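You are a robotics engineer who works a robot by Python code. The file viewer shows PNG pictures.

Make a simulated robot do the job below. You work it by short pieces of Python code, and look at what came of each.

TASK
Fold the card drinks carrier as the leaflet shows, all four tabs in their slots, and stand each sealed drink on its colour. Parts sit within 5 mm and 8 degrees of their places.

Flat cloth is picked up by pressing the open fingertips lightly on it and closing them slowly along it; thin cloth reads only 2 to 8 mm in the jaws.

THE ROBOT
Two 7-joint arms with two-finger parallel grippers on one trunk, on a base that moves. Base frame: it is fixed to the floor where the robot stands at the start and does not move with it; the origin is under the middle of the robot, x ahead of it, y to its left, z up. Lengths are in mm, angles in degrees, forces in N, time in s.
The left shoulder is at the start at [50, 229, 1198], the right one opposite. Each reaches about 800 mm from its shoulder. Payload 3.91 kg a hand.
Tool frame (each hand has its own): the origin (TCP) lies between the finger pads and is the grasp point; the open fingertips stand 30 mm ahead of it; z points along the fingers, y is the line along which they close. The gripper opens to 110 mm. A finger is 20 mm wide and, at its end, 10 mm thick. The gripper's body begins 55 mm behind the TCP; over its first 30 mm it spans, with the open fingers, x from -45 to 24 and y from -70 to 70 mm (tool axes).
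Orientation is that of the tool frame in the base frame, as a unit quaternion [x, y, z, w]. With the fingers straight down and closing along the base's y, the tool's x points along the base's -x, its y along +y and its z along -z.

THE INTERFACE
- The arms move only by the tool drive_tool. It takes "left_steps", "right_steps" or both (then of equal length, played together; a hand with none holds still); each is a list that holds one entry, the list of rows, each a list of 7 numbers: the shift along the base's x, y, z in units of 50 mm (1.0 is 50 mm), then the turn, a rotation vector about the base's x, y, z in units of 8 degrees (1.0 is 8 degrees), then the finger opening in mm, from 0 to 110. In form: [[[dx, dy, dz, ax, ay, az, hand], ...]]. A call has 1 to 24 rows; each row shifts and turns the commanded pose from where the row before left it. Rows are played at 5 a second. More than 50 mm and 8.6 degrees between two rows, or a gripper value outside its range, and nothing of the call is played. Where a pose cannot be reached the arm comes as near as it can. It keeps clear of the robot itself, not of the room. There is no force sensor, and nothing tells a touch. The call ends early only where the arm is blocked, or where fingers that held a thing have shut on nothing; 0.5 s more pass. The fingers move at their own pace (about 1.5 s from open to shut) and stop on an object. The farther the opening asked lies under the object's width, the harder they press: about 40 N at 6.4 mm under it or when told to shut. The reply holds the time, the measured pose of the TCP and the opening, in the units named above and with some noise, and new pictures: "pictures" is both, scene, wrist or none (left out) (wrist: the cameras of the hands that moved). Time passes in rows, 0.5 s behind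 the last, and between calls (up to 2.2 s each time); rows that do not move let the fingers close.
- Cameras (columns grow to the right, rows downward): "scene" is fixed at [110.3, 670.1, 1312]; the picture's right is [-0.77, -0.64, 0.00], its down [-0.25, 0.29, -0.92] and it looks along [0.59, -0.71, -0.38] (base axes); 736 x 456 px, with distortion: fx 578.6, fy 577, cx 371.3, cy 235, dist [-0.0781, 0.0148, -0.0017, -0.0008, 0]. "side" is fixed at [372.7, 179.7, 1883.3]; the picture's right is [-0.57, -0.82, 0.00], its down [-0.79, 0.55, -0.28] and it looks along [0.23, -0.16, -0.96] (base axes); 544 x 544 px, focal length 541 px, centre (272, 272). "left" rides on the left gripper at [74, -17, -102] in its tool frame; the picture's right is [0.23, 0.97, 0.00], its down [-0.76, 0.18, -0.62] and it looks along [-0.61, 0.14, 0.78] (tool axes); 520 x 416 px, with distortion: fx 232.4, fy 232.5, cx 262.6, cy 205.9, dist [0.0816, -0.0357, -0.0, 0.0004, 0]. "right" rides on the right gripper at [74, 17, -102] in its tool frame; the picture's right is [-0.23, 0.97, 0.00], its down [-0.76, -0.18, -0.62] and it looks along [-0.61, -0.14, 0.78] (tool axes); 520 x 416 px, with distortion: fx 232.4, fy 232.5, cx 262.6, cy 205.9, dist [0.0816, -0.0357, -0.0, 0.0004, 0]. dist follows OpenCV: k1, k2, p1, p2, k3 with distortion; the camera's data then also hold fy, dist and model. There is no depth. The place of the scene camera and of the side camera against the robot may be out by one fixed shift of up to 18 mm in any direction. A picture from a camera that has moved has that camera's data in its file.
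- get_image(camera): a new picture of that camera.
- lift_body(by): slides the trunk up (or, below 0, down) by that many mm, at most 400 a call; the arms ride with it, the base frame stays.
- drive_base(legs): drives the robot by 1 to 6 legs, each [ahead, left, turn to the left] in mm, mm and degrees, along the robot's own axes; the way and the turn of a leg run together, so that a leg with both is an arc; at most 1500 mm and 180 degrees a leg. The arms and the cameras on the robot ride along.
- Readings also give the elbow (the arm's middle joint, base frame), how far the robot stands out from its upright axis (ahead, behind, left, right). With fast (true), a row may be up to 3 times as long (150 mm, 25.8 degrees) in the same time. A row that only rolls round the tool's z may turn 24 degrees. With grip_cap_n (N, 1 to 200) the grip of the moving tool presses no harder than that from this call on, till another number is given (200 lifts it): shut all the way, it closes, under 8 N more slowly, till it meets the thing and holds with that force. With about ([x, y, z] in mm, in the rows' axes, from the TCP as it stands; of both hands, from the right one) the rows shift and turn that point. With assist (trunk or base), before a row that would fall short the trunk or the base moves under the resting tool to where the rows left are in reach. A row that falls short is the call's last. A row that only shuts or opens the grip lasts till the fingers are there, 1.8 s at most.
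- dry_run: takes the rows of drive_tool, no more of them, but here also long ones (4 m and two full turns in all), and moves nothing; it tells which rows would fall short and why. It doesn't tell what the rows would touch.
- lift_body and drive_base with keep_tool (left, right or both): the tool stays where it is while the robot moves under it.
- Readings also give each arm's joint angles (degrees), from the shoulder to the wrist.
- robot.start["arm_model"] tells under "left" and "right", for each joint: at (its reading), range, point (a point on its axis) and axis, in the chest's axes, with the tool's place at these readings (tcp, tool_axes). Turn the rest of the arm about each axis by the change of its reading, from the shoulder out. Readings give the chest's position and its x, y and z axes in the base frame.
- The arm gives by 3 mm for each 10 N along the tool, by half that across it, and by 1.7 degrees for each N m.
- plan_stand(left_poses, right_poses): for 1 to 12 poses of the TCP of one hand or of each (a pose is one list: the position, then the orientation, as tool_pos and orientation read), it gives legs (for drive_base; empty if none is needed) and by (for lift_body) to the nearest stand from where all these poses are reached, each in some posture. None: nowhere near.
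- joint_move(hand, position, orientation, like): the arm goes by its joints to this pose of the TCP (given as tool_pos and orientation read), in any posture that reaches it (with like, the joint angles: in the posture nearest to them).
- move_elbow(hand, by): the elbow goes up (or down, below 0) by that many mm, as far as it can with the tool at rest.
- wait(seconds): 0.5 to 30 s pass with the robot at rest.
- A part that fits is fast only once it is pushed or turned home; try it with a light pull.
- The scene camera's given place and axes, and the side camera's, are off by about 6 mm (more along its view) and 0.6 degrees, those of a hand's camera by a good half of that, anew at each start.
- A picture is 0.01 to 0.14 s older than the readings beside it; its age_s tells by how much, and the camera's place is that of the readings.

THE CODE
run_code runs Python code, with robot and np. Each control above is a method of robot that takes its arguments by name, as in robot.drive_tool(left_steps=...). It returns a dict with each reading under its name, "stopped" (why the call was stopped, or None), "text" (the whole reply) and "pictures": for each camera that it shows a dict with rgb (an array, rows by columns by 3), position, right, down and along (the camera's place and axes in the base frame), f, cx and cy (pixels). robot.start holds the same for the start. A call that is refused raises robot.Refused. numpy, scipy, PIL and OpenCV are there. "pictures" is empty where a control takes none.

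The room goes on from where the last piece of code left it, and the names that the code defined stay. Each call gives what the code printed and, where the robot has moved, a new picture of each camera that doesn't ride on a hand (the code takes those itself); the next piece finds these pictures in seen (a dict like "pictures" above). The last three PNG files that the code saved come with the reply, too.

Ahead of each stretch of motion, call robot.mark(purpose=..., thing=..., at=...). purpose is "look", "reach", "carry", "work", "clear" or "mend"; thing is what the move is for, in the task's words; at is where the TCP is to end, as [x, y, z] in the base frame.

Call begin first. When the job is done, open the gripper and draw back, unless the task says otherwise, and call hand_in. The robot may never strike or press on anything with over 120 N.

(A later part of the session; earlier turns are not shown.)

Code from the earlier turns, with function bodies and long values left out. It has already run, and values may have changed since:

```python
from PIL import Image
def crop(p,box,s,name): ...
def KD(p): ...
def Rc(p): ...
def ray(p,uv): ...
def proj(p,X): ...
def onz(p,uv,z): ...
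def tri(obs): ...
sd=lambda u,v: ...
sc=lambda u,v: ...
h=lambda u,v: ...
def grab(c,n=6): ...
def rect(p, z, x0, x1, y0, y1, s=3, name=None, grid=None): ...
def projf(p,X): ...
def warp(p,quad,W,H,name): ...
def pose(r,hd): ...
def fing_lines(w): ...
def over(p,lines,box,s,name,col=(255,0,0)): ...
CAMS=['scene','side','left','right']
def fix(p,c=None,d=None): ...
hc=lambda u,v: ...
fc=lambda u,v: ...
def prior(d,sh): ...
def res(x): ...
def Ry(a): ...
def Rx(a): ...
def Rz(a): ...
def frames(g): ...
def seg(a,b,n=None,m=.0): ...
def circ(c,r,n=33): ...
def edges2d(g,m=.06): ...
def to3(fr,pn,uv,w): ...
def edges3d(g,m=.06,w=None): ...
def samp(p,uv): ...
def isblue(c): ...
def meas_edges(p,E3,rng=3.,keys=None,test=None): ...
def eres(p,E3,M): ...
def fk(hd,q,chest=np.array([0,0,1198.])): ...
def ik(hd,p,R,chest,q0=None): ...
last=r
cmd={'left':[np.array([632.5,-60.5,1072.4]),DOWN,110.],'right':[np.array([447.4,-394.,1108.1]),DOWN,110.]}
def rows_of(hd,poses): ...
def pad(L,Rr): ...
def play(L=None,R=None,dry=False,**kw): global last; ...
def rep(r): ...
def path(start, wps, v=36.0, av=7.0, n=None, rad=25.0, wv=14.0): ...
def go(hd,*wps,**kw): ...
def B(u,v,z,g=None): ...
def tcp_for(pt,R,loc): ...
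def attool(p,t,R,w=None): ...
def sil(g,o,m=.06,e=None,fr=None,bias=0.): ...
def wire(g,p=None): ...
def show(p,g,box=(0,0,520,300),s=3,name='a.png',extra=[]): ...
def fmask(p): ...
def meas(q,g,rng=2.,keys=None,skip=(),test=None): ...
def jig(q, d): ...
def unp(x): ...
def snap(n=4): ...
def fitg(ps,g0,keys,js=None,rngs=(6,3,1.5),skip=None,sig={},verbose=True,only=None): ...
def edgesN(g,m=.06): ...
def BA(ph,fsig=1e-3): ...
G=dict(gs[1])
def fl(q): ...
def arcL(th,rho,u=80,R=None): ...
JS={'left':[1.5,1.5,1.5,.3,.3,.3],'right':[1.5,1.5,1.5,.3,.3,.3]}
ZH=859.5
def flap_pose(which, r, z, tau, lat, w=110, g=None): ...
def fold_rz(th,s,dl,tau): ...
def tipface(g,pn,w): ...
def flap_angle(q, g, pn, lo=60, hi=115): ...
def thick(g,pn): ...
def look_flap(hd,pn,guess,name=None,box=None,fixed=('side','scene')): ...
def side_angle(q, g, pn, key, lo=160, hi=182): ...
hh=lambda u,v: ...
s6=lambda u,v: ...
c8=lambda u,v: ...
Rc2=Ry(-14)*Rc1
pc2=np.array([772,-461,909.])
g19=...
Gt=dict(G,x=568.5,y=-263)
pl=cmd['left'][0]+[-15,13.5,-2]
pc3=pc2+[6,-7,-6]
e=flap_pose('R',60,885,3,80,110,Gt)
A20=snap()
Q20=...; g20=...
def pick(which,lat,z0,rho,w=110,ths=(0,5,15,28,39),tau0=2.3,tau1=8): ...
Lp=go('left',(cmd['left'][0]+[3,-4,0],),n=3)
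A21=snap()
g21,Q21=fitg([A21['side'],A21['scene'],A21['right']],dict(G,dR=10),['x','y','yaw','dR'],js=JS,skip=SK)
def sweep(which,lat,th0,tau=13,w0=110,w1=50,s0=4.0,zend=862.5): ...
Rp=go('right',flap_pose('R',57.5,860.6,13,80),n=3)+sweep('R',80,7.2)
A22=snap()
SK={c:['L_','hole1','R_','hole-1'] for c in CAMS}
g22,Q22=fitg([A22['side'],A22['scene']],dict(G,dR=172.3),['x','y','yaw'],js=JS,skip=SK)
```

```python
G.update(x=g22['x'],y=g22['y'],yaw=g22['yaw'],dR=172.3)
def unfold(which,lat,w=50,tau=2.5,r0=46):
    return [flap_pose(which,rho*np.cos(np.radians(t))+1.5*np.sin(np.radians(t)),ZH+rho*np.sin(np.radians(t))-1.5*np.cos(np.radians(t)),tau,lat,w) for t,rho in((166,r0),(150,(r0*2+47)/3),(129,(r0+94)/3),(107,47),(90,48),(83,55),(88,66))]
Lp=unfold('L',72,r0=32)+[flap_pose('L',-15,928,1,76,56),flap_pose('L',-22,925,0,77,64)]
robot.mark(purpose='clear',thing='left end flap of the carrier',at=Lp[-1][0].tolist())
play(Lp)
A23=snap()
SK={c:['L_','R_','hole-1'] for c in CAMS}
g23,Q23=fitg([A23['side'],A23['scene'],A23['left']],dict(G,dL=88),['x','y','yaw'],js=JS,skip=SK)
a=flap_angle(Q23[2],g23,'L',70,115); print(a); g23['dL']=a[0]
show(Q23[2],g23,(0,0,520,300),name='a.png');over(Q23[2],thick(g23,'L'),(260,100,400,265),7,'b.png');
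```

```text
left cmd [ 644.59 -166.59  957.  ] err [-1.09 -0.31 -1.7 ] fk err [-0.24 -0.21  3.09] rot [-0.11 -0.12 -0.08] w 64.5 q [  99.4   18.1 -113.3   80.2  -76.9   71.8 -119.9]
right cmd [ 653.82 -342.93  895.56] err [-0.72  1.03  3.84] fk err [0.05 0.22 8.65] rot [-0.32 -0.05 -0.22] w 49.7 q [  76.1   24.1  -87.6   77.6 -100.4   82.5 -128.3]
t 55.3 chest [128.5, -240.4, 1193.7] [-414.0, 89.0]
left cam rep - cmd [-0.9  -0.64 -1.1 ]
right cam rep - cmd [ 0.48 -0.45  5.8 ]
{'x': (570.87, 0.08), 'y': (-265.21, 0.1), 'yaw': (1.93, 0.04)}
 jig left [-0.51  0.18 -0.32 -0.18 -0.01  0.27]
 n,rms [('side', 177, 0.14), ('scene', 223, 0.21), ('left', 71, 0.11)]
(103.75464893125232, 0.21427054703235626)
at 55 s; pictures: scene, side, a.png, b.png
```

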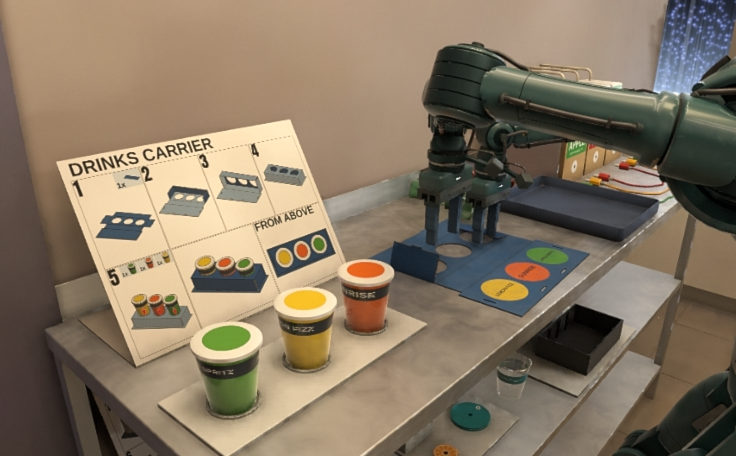

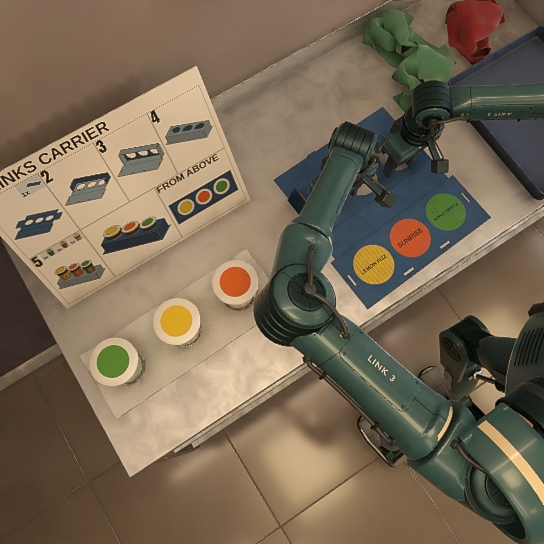

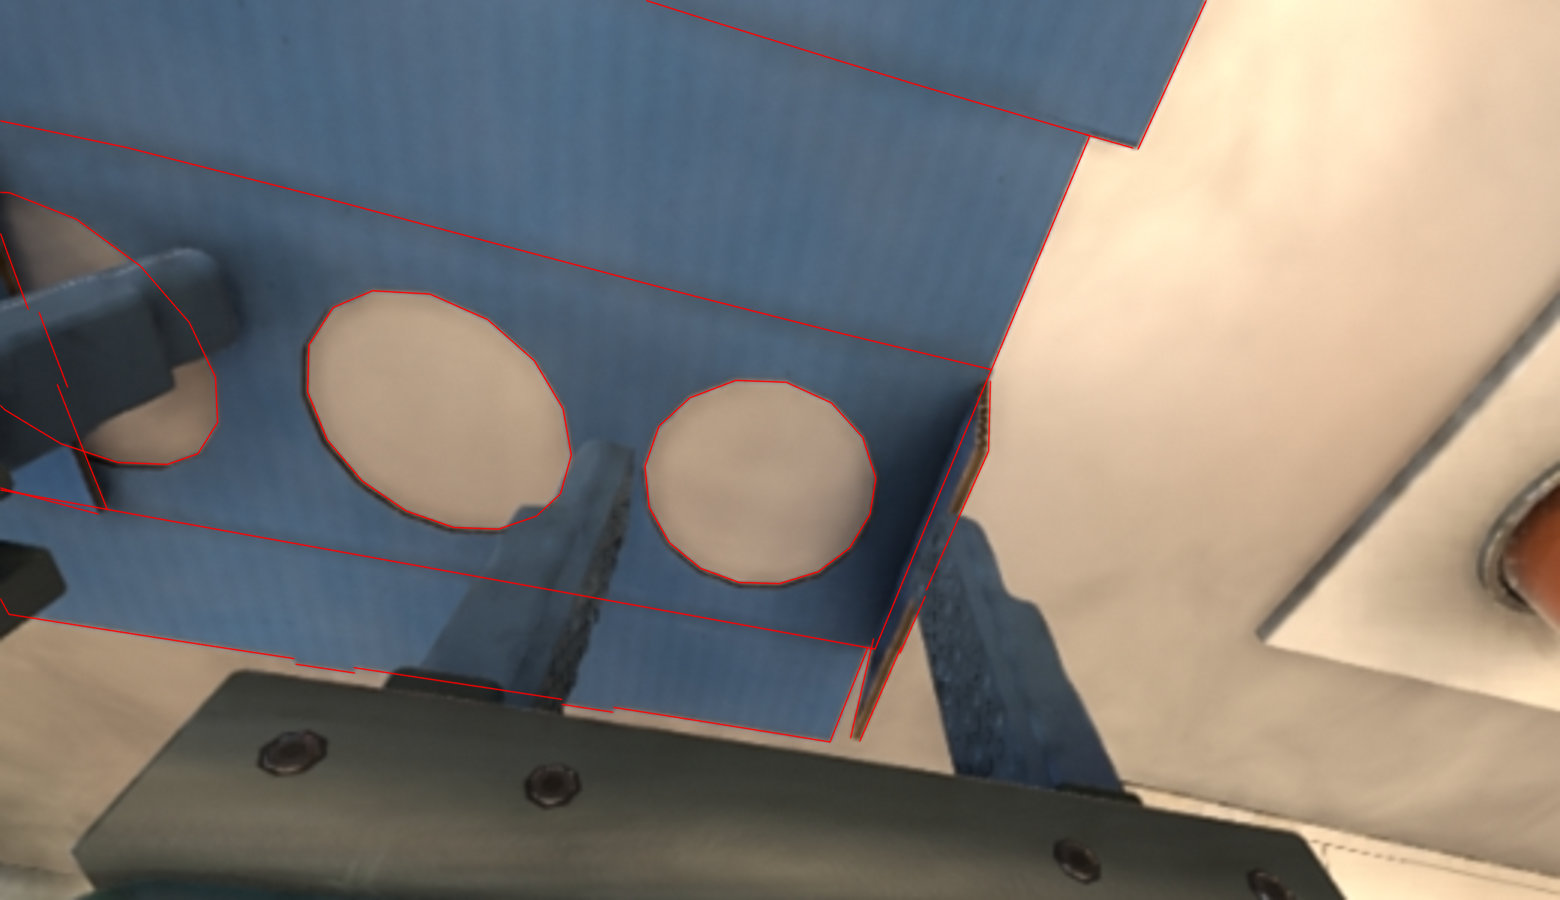

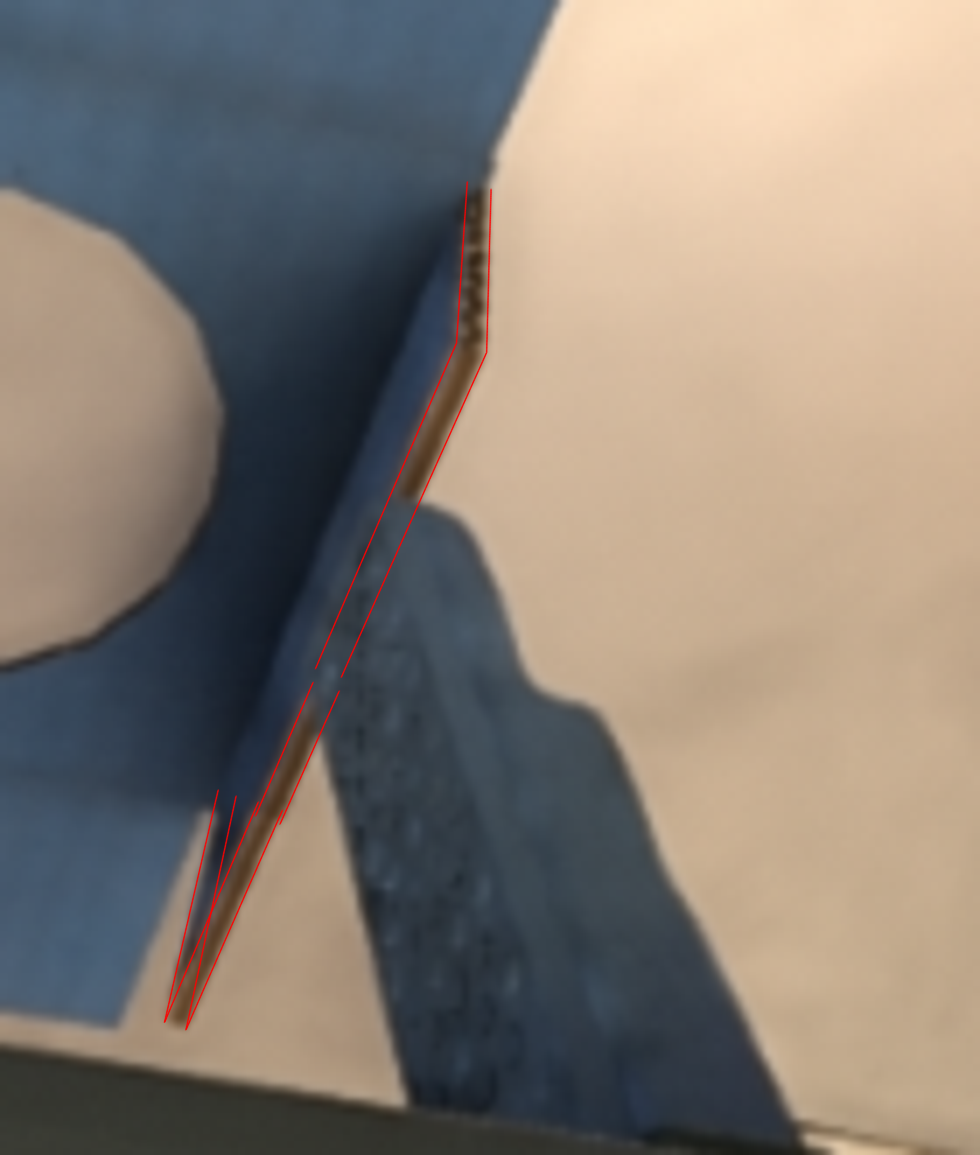

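```python
Rp=unfold('R',80)+[flap_pose('R',-15,930,1,82,60)]
robot.mark(purpose='clear',thing='right end flap of the carrier',at=Rp[-1][0].tolist())
play(None,Rp)
A24=snap()
SK={c:['L_','R_'] for c in CAMS}
g24,Q24=fitg([A24['side'],A24['scene'],A24['left'],A24['right']],dict(G,dL=103,dR=92),['x','y','yaw'],js=JS,skip=SK)
a=flap_angle(Q24[2],g24,'L',70,115); b=flap_angle(Q24[3],g24,'R',70,115); print(a,b); g24.update(dL=a[0],dR=b[0])
show(Q24[3],g24,(0,0,520,300),name='a.png');over(Q24[3],thick(g24,'R'),(120,100,260,265),7,'b.png');
```

```text
left cmd [ 644.59 -166.59  957.  ] err [-0.29  0.09 -1.4 ] fk err [0.2  0.24 3.13] rot [-0.23 -0.   -0.08] w 64.5 q [  99.4   18.2 -113.3   80.2  -76.9   71.7 -119.9]
right cmd [ 656.33 -368.14  962.52] err [-1.93 -0.66 -0.82] fk err [-1.2  -0.1   3.89] rot [0.14 0.21 0.15] w 59.6 q [  81.7   28.3  -85.    81.6  -96.5   89.2 -129.1]
t 58.0 chest [129.3, -241.1, 1192.7] [-414.0, 89.0]
left cam rep - cmd [-0.4  -0.54 -1.  ]
right cam rep - cmd [-0.46 -1.59 -0.2 ]
{'x': (571.05, 0.07), 'y': (-264.8, 0.09), 'yaw': (2.03, 0.04)}
 jig left [ 0.11  0.23 -0.77 -0.2  -0.02  0.23]
 jig right [-1.22  0.47 -0.25  0.06  0.19  0.09]
 n,rms [('side', 203, 0.14), ('scene', 235, 0.23), ('left', 89, 0.11), ('right', 101, 0.11)]
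(103.69533598372412, 0.22679999470710754) (96.45444556588679, 0.24817146360874176)
at 58 s; pictures: scene, side, a.png, b.png
```

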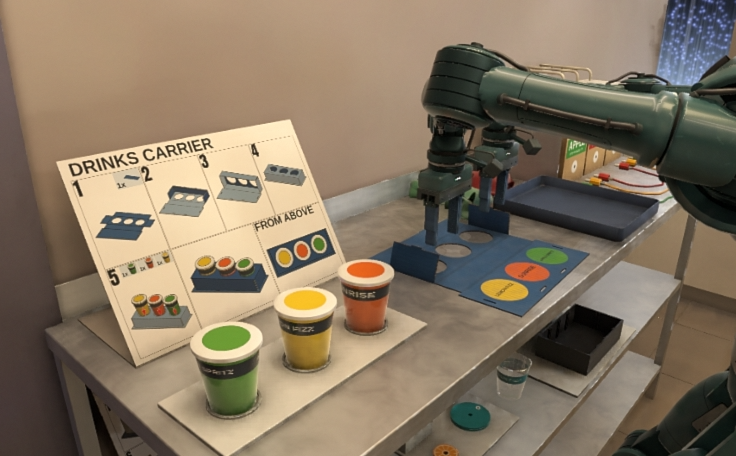

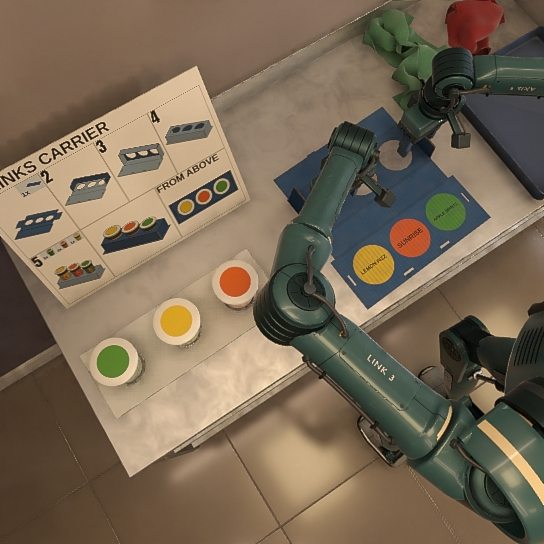

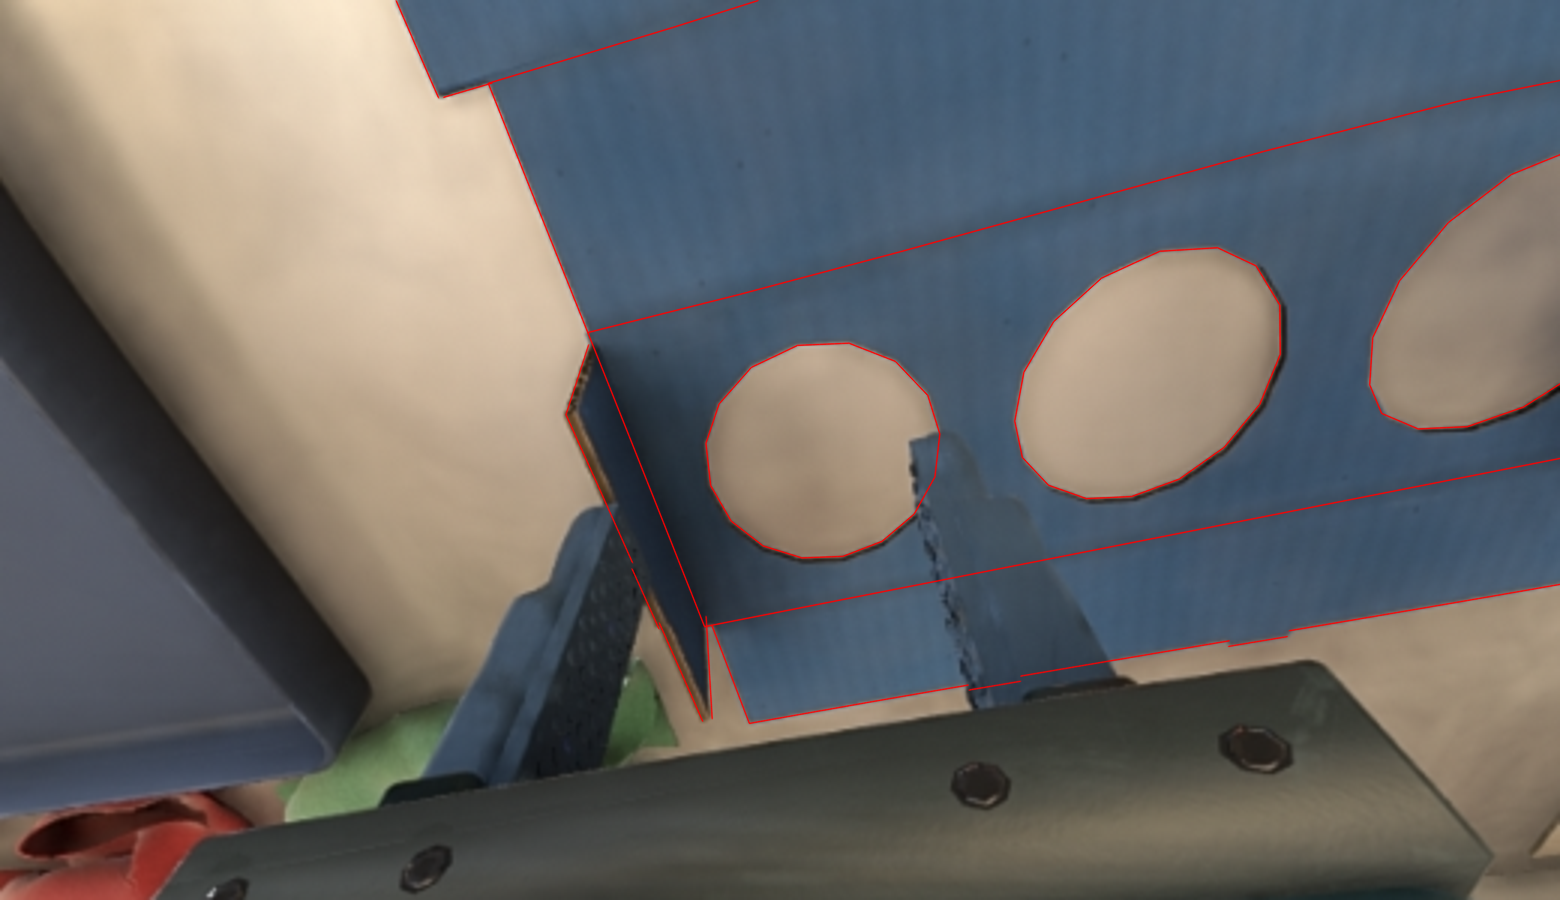

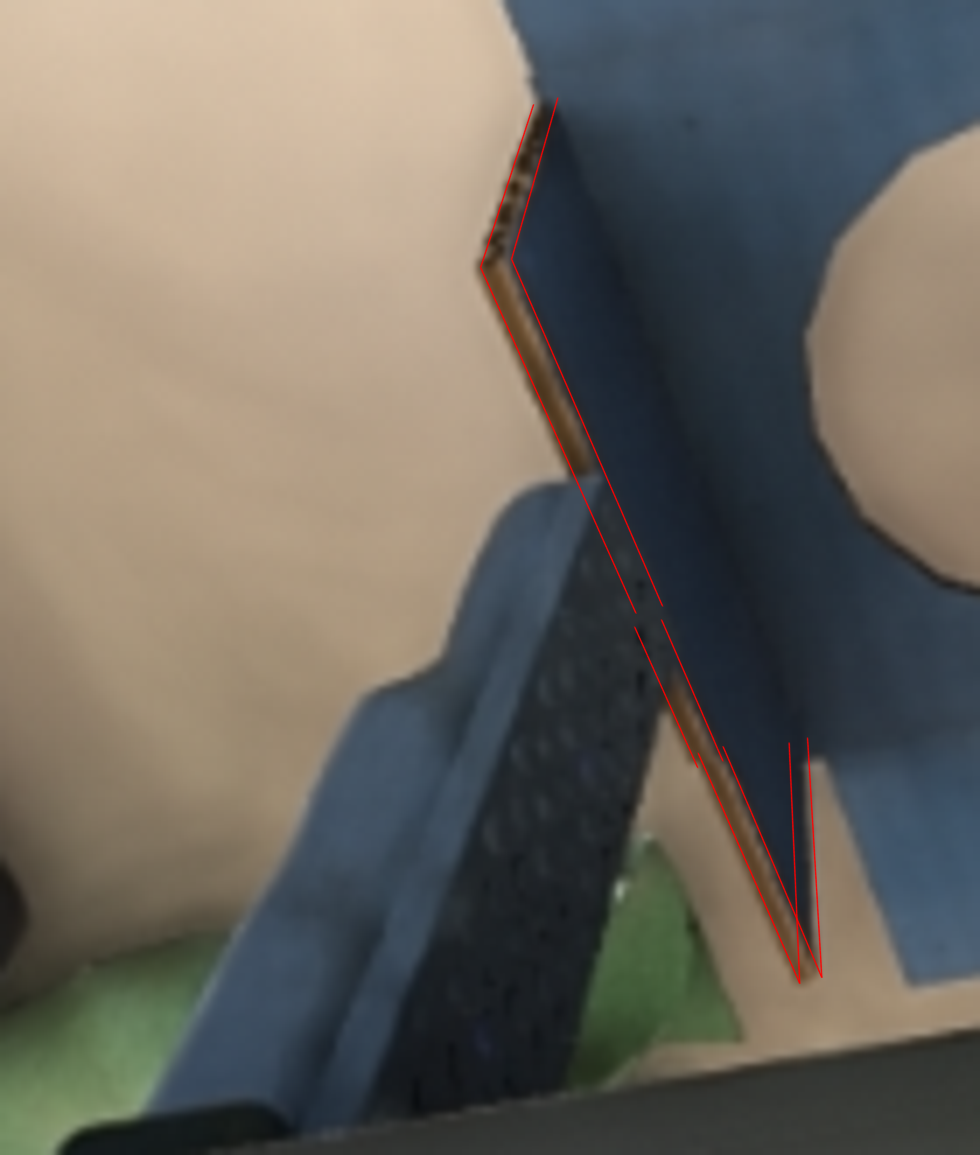

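```python
G.update({k:g24[k] for k in('x','y','yaw','dL','dR')})
def outp(which,th,lat,w,rho=44):
    t=np.radians(th); return flap_pose(which,rho*np.cos(t)-1.5*np.sin(t)-10,ZH+rho*np.sin(t)+1.5*np.cos(t),1,lat,w)
def both(gl,gr,names=('a.png','b.png'),keys=['x','y','yaw']):
    A=snap()
    g,Q=fitg([A['side'],A['scene'],A['left'],A['right']],dict(G,dL=gl,dR=gr),keys,js=JS,skip=SK)
    a=flap_angle(Q[2],g,'L',gl-25,gl+20); b=flap_angle(Q[3],g,'R',gr-25,gr+20); print('L',a,'R',b); g.update(dL=a[0],dR=b[0])
    if names: Image.fromarray(np.hstack([over(Q[2],thick(g,'L')+wire(g,Q[2]),(200,60,440,280),4,None),over(Q[3],thick(g,'R')+wire(g,Q[3]),(80,60,320,280),4,None)])).save(names[0])
    return A,g,Q
Lp=[flap_pose('L',-27,918,1,77,64),outp('L',112,77,64)]+[outp('L',t,77,64) for t in(98,78,58,45,40)]
Rp=[flap_pose('R',-20,920,1,80,60),outp('R',104,80,60)]+[outp('R',t,80,60) for t in(94,85,76,70,68)]
robot.mark(purpose='mend',thing='end flaps of the carrier (overbent; bend them back)',at=Lp[-1][0].tolist())
play(Lp,Rp)
A25=snap(2)
play([outp('L',t,77,64) for t in(48,70,94,108,112)],[outp('R',t,80,60) for t in(72,82,94,102,105)])
A26,g26,Q26=both(95,92)
g25,Q25=fitg([A25[c] for c in('side','scene','left','right')],dict(G,dL=42,dR=69),['x','y','yaw'],js=JS,skip=SK)
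print('held',flap_angle(Q25[2],g25,'L',30,55),flap_angle(Q25[3],g25,'R',55,85))
show(Q25[2],g25,name='b.png');
```

```text
left cmd [ 642.99 -120.72  921.49] err [-0.59  0.42  0.71] fk err [0.97 1.06 4.1 ] rot [ 0.08  0.25 -0.09] w 64.4 q [  97.2   24.6 -116.4   83.1  -79.4   67.1 -123.2]
right cmd [ 655.46 -387.67  933.38] err [-3.26 -1.53 -0.98] fk err [-1.91 -0.84  3.47] rot [-0.08 -0.13 -0.2 ] w 59.6 q [  79.    31.   -86.3   82.4  -98.6   86.1 -130.7]
t 60.0 chest [129.9, -240.4, 1195.0] [-414.0, 89.0]
left cam rep - cmd [ 1.43 -1.25  0.03]
right cam rep - cmd [-1.16 -1.11 -0.46]
left cmd [ 644.78 -171.3   932.29] err [-1.18 -0.3  -0.49] fk err [-0.14  1.45  3.18] rot [ 0.08  0.25 -0.09] w 64.5 q [  96.8   17.4 -114.2   79.1  -78.2   69.1 -119.9]
right cmd [ 654.47 -359.76  934.13] err [-1.67 -1.94 -0.53] fk err [-0.17 -1.42  3.58] rot [-0.2  -0.13 -0.2 ] w 59.6 q [  79.2   27.   -86.4   80.6  -98.8   86.4 -128.5]
t 61.8 chest [129.9, -240.4, 1195.0] [-414.0, 89.0]
left cam rep - cmd [ 0.93 -1.16 -0.17]
right cam rep - cmd [-0.47 -0.72 -0.61]
{'x': (571.01, 0.07), 'y': (-259.78, 0.09), 'yaw': (2.15, 0.04)}
 jig left [-0.43  0.96  0.25  0.1   0.09  0.14]
 jig right [-0.35 -0.47  0.13 -0.16 -0.09 -0.03]
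 n,rms [('side', 203, 0.22), ('scene', 226, 0.23), ('left', 83, 0.12), ('right', 79, 0.13)]
L (75.29512243895935, 0.3051038384437561) R (76.50824036870569, 0.2580753564834595)
{'x': (570.89, 0.07), 'y': (-259.93, 0.09), 'yaw': (2.14, 0.04)}
 jig left [0.04 1.13 0.44 0.2  0.15 0.13]
 jig right [-1.99 -0.22  0.65 -0.27 -0.05 -0.08]
 n,rms [('side', 237, 0.14), ('scene', 240, 0.26), ('left', 65, 0.12), ('right', 69, 0.11)]
held (43.66578841605054, 0.24363484978675842) (61.63569221090407, 0.2516169846057892)
at 62 s; pictures: scene, side, a.png, b.png
```

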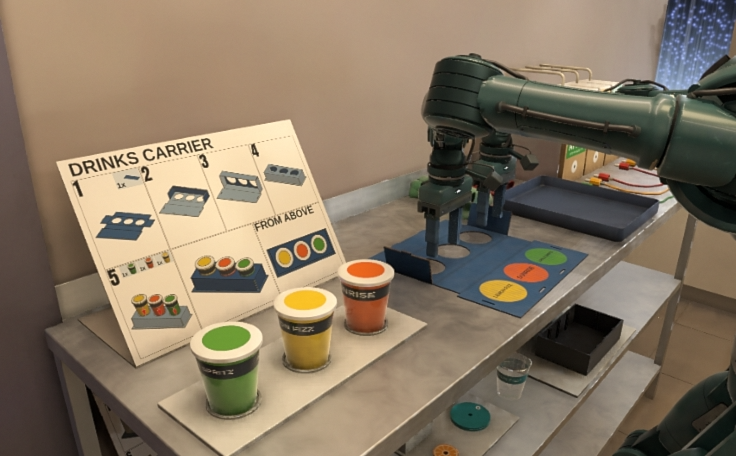

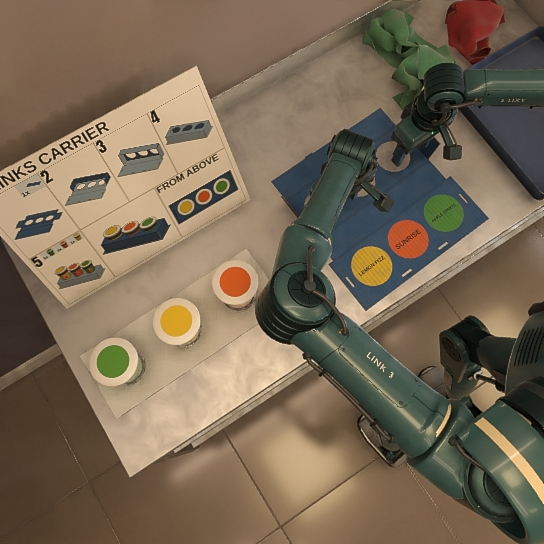

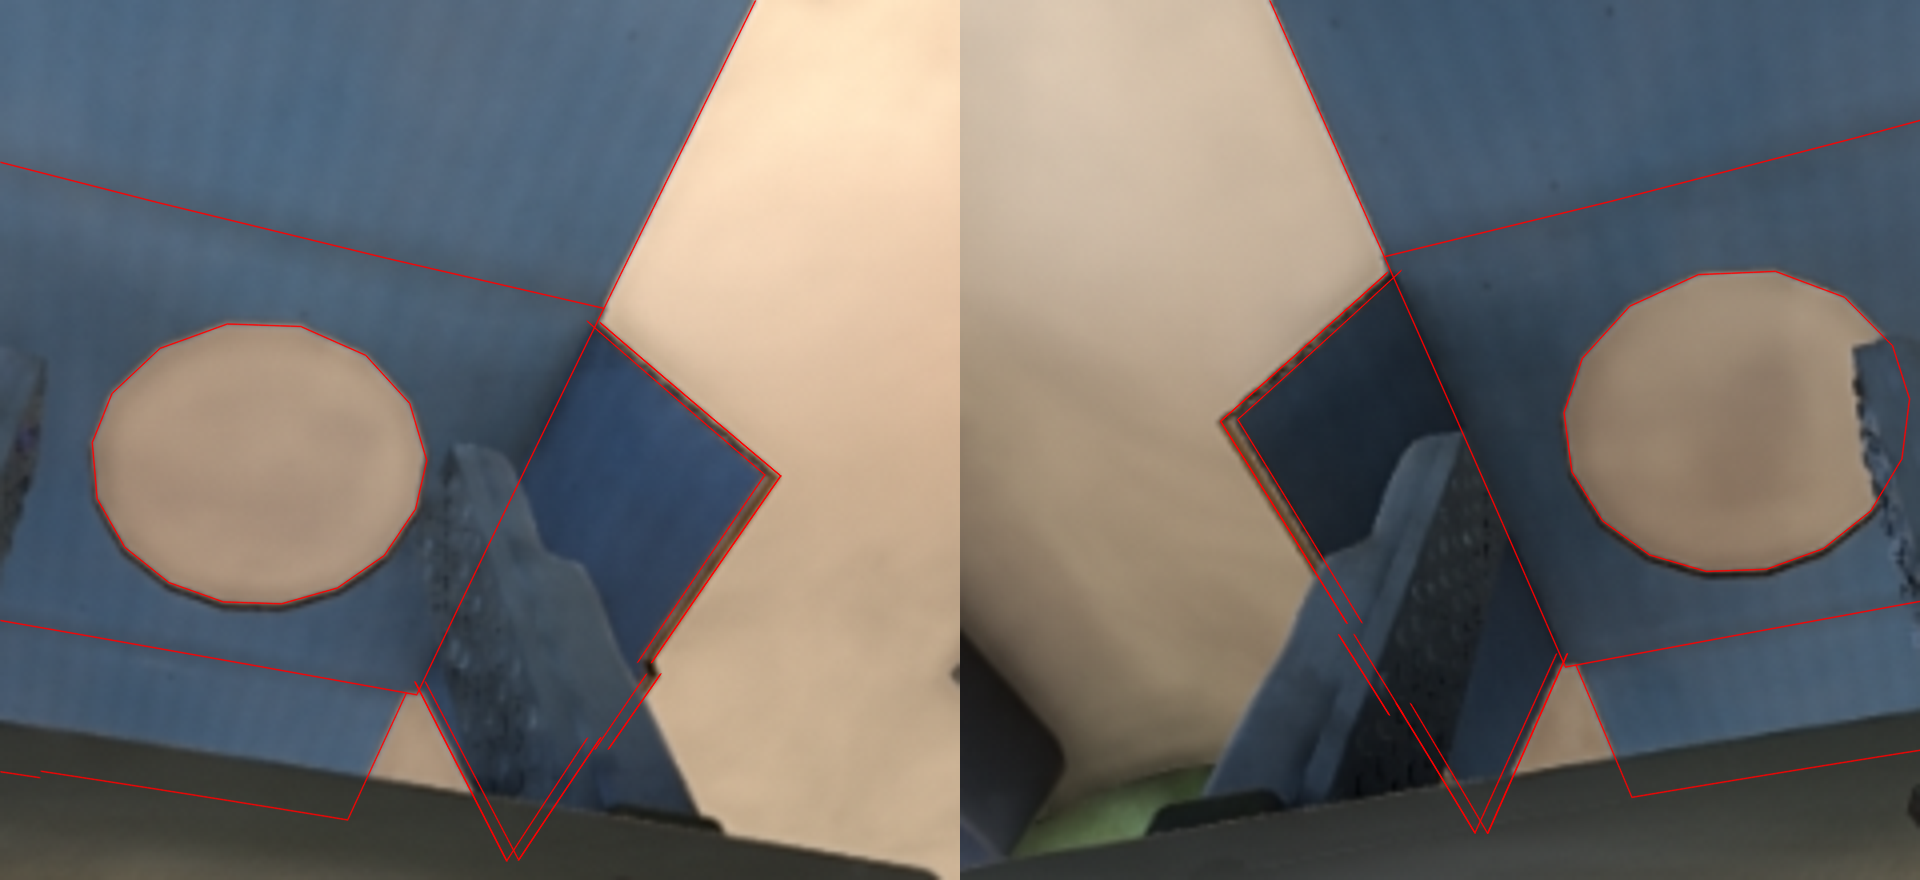

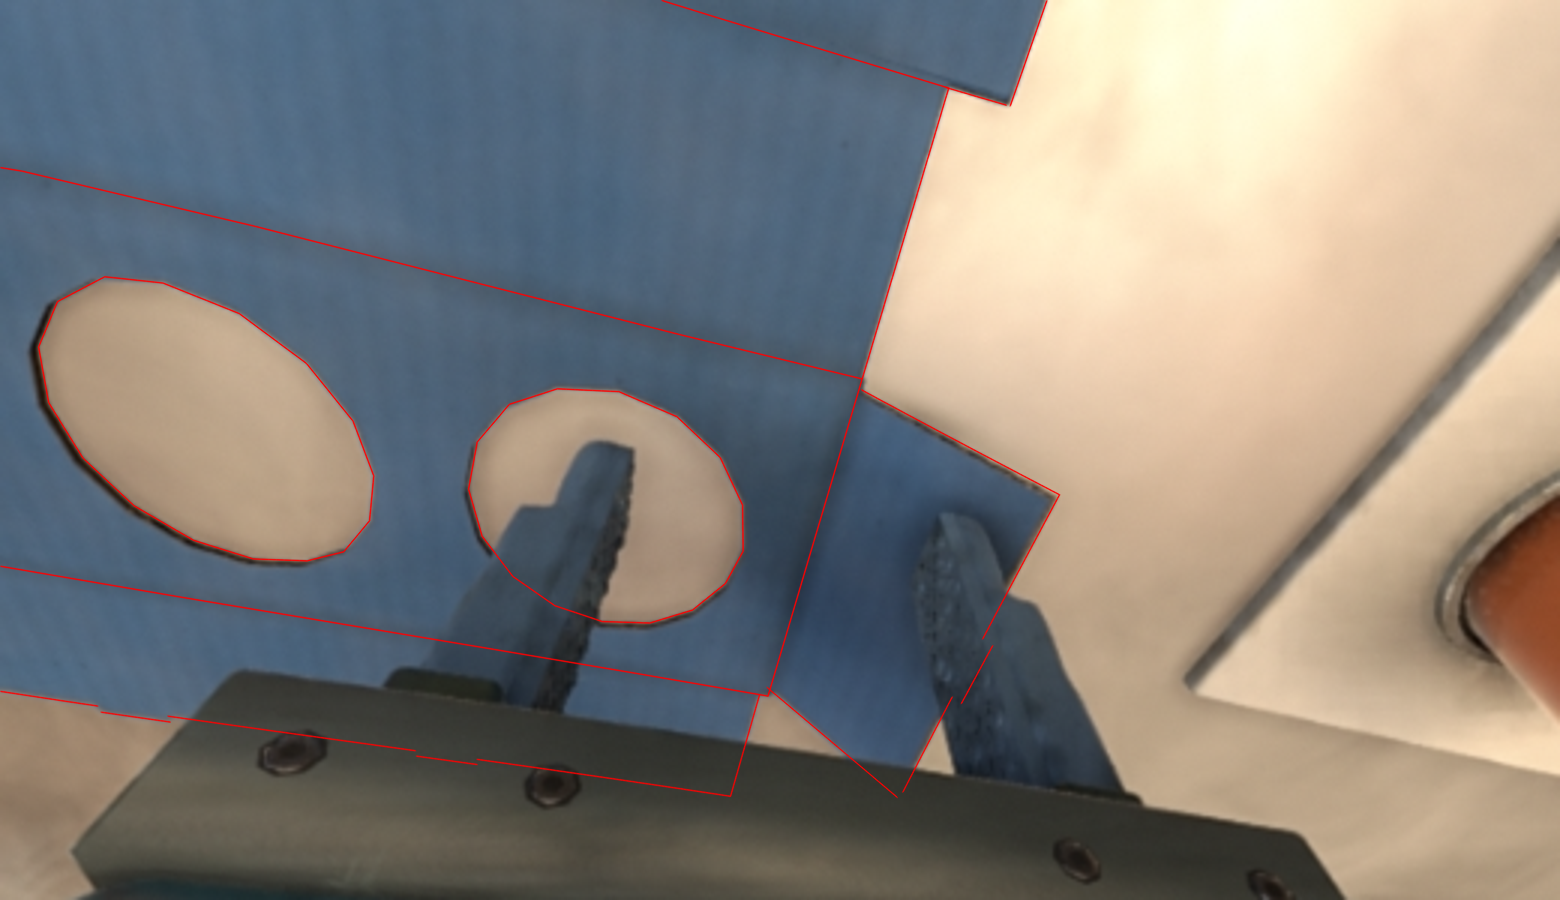

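```python
G.update({k:g26[k] for k in('x','y','yaw','dL','dR')})
Lp=go('left',flap_pose('L',-18,875,0,78,80),flap_pose('L',-18,861-7.5,0,78,80),n=8)
e=flap_pose('F',58,880,2.3,-95)
Rp=go('right',(cmd['right'][0]+[15,6,26],Rz(-6)*cmd['right'][1],66),(e[0]+[-6,0,40],Rz(8)*e[1],110),e,av=8.2)
print(len(Rp),np.abs(np.array(rows_of('right',Rp))).max(0))
Rq=path(list(e),[flap_pose('F',56.5,862,2.3,-95),flap_pose('F',55,857.3,2.3,-95)],n=4,rad=3)+[flap_pose('F',51,857.2,2.3,-95)]+pick('F',-95,857.3,48.5,ths=(0,4,12,21,27),tau1=4)+[flap_pose('F',54,880,5,-95),flap_pose('F',58,872,7,-95)]
play(Lp,Rp,dry=True); play(Lp,Rp[-1:]+Rq+[flap_pose('F',57.5,859.6,8,-95)]+sweep('F',-95,7.2,8),dry=True)
```

```text
14 [  0.2    0.07   0.4    0.03   0.03   0.94 110.  ]
DRY every row is in reach
DRY every row is in reach
at 62 s; pictures: scene, side
```

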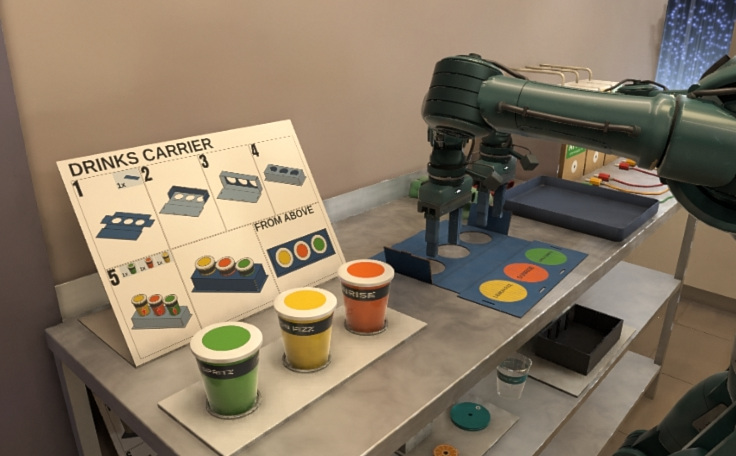

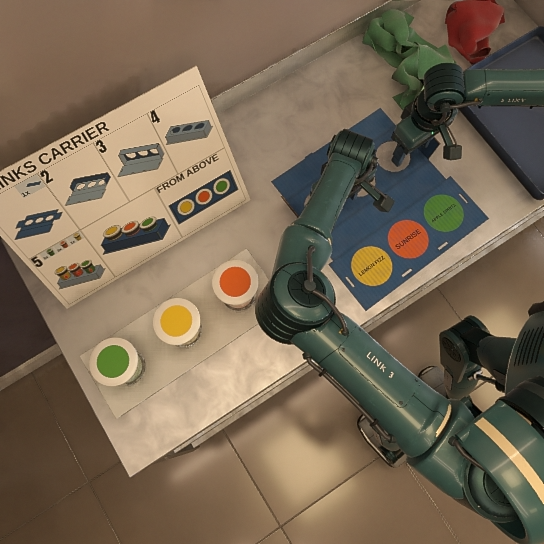

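```python
robot.mark(purpose='reach',thing='long flap of the carrier',at=e[0].tolist())
play(Lp,Rp)
A27=snap()
g27,Q27=fitg([A27['side'],A27['scene'],A27['right']],G,['x','y','yaw'],js=JS,skip=SK)
print(flap_angle(Q27[2],g27,'R',60,100))
show(Q27[2],g27,name='a.png');show(attool(A27['left'],*pose(last,'left'),80),g27,name='b.png');
```

```text
left cmd [ 645.49 -164.77  885.5 ] err [0.31 0.47 7.4 ] fk err [ 1.39  0.55 11.17] rot [ 0.   -0.11 -0.09] w 79.0 q [  92.8   16.5 -115.9   76.7  -81.1   66.2 -120.2]
right cmd [ 738.17 -348.55  914.18] err [-2.77 -0.45  1.22] fk err [-0.61 -0.59  4.2 ] rot [-0.05  0.21 -0.29] w 109.8 q [ 78.9   8.  -84.1  40.8 -99.2  86.6 -59.3]
t 65.1 chest [128.9, -240.4, 1194.7] [-414.0, 89.0]
left cam rep - cmd [ 1.12 -1.06  6.9 ]
right cam rep - cmd [-1.06 -2.49  1.28]
{'x': (571.05, 0.07), 'y': (-259.79, 0.09), 'yaw': (2.18, 0.04)}
 jig right [-0.01  1.41  1.67 -0.03  0.02 -0.13]
 n,rms [('side', 197, 0.21), ('scene', 226, 0.25), ('right', 92, 0.18)]
code23:18: RuntimeWarning: invalid value encountered in scalar divide
  return float((an*wj).sum()/wj.sum()),float(out[j])
(nan, 0.0)
at 65 s; pictures: scene, side, a.png, b.png
```

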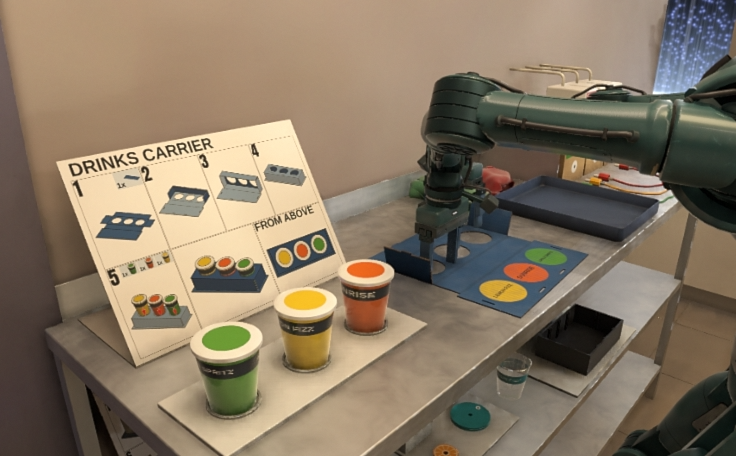

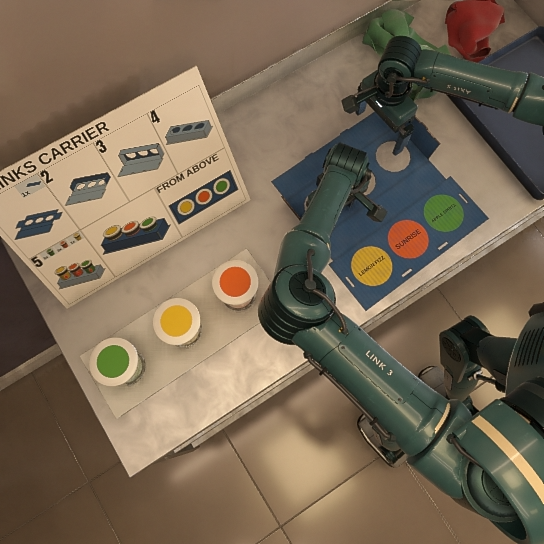

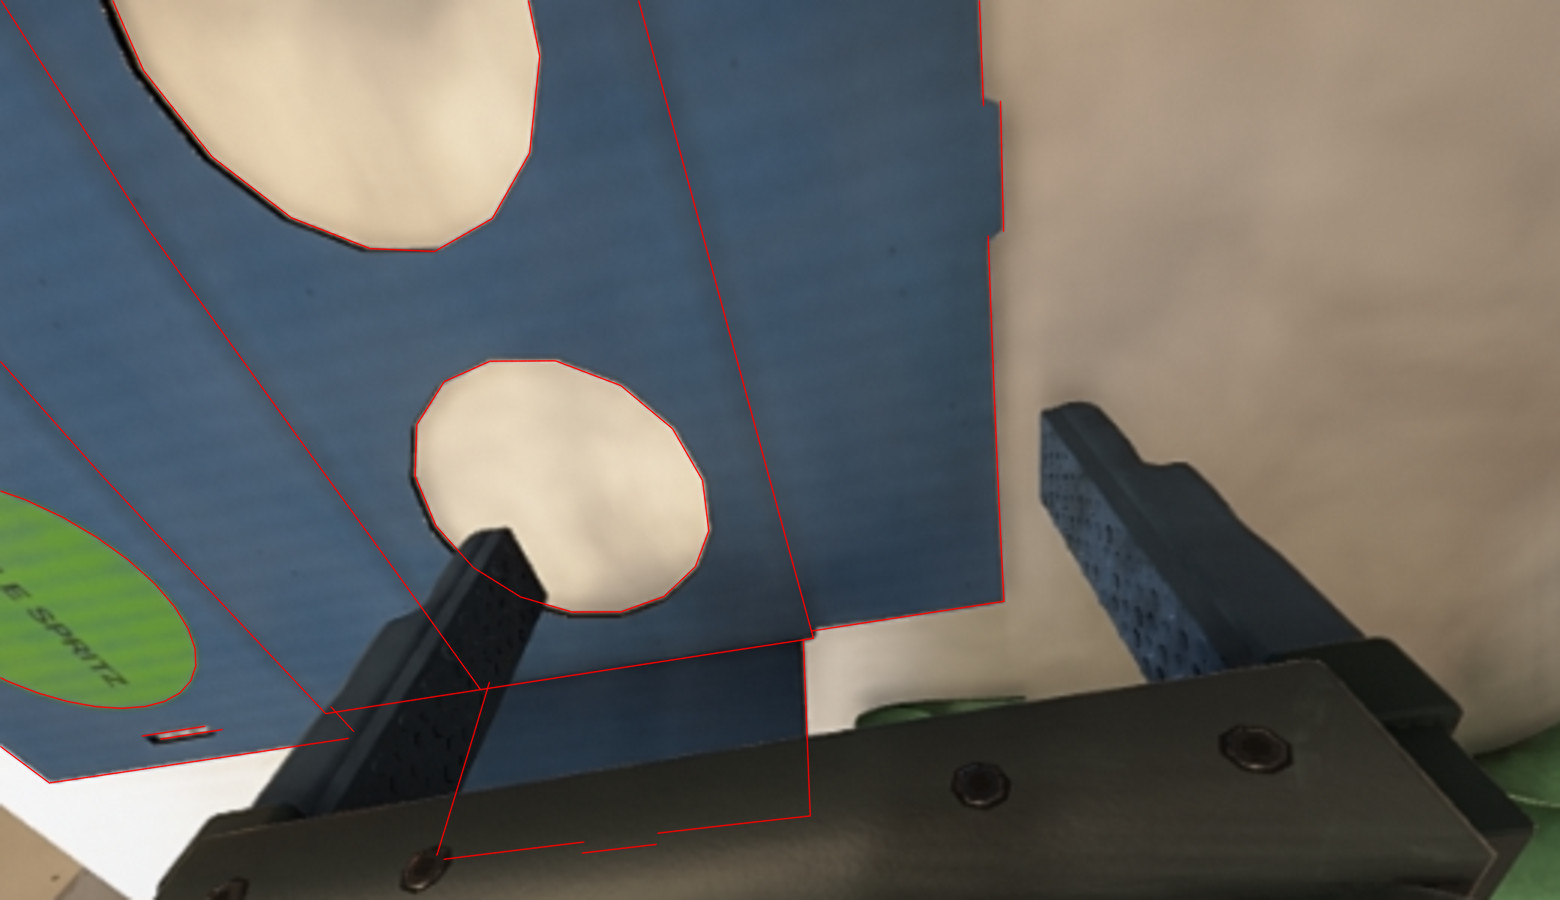

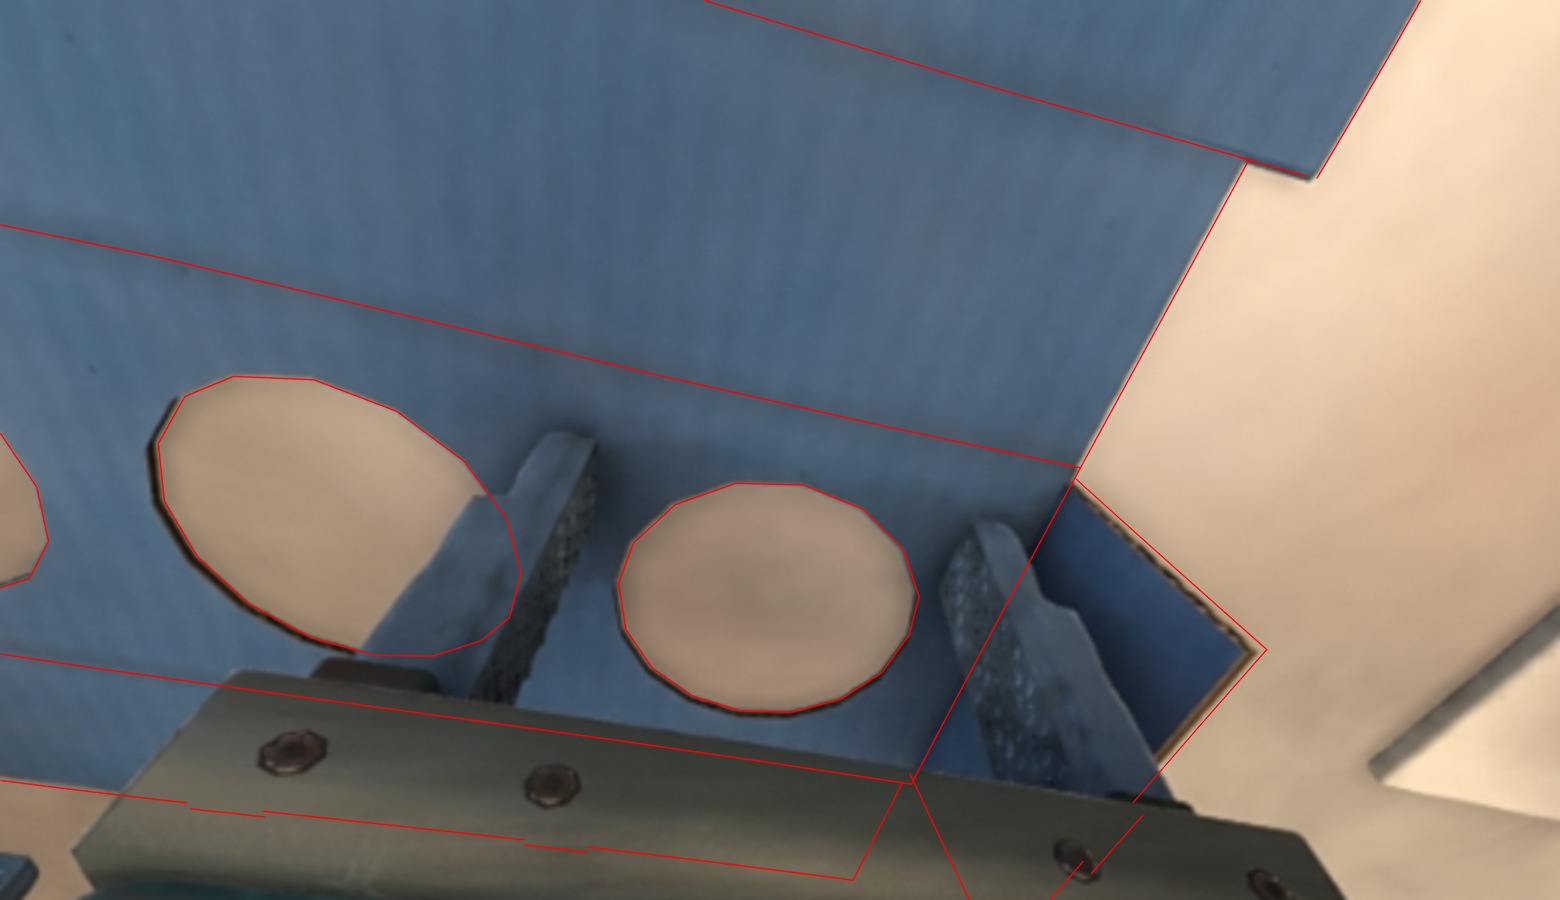

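```python
G.update({k:g27[k] for k in('x','y','yaw')})
Rq=go('right',flap_pose('F',56.5,862,2.3,-95),flap_pose('F',55.3,856.9,2.3,-95),n=4,rad=3)+[flap_pose('F',51,856.8,2.3,-95)]+pick('F',-95,856.9,48.8,ths=(0,4,12,21,27),tau1=4)+[flap_pose('F',54,880,5,-95),flap_pose('F',58,872,7,-95)]
robot.mark(purpose='work',thing='long flap of the carrier (lift its edge)',at=Rq[-1][0].tolist())
play(None,Rq)
A28=snap()
g28,Q28=fitg([A28['side'],A28['scene'],A28['right']],dict(G,c=6),['x','y','yaw','c'],js=JS,skip=SK)
show(Q28[2],g28,name='a.png');
```

```text
left cmd [ 645.49 -164.77  885.5 ] err [ 0.01 -0.03  7.4 ] fk err [ 0.86 -0.07 10.34] rot [ 0.   -0.23 -0.44] w 79.1 q [  92.7   16.4 -115.9   76.7  -81.2   66.2 -120.4]
right cmd [ 741.23 -348.39  910.46] err [-3.43 -2.11  1.84] fk err [-1.75 -1.13  3.88] rot [ 0.13 -0.19 -0.07] w 109.8 q [ 79.3   1.5 -83.9  26.8 -97.2  89.4 -67.1]
t 68.0 chest [128.9, -240.5, 1194.7] [-414.0, 89.0]
left cam rep - cmd [ 0.52 -0.16  6.7 ]
right cam rep - cmd [-2.4  -3.17  0.97]
{'x': (568.42, 0.07), 'y': (-258.75, 0.09), 'yaw': (1.02, 0.04), 'c': (0.08, 0.27)}
 jig right [-0.67  0.15  1.31  0.14 -0.2   0.08]
 n,rms [('side', 211, 0.21), ('scene', 226, 0.2), ('right', 96, 0.22)]
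at 68 s; pictures: scene, side, a.png
```

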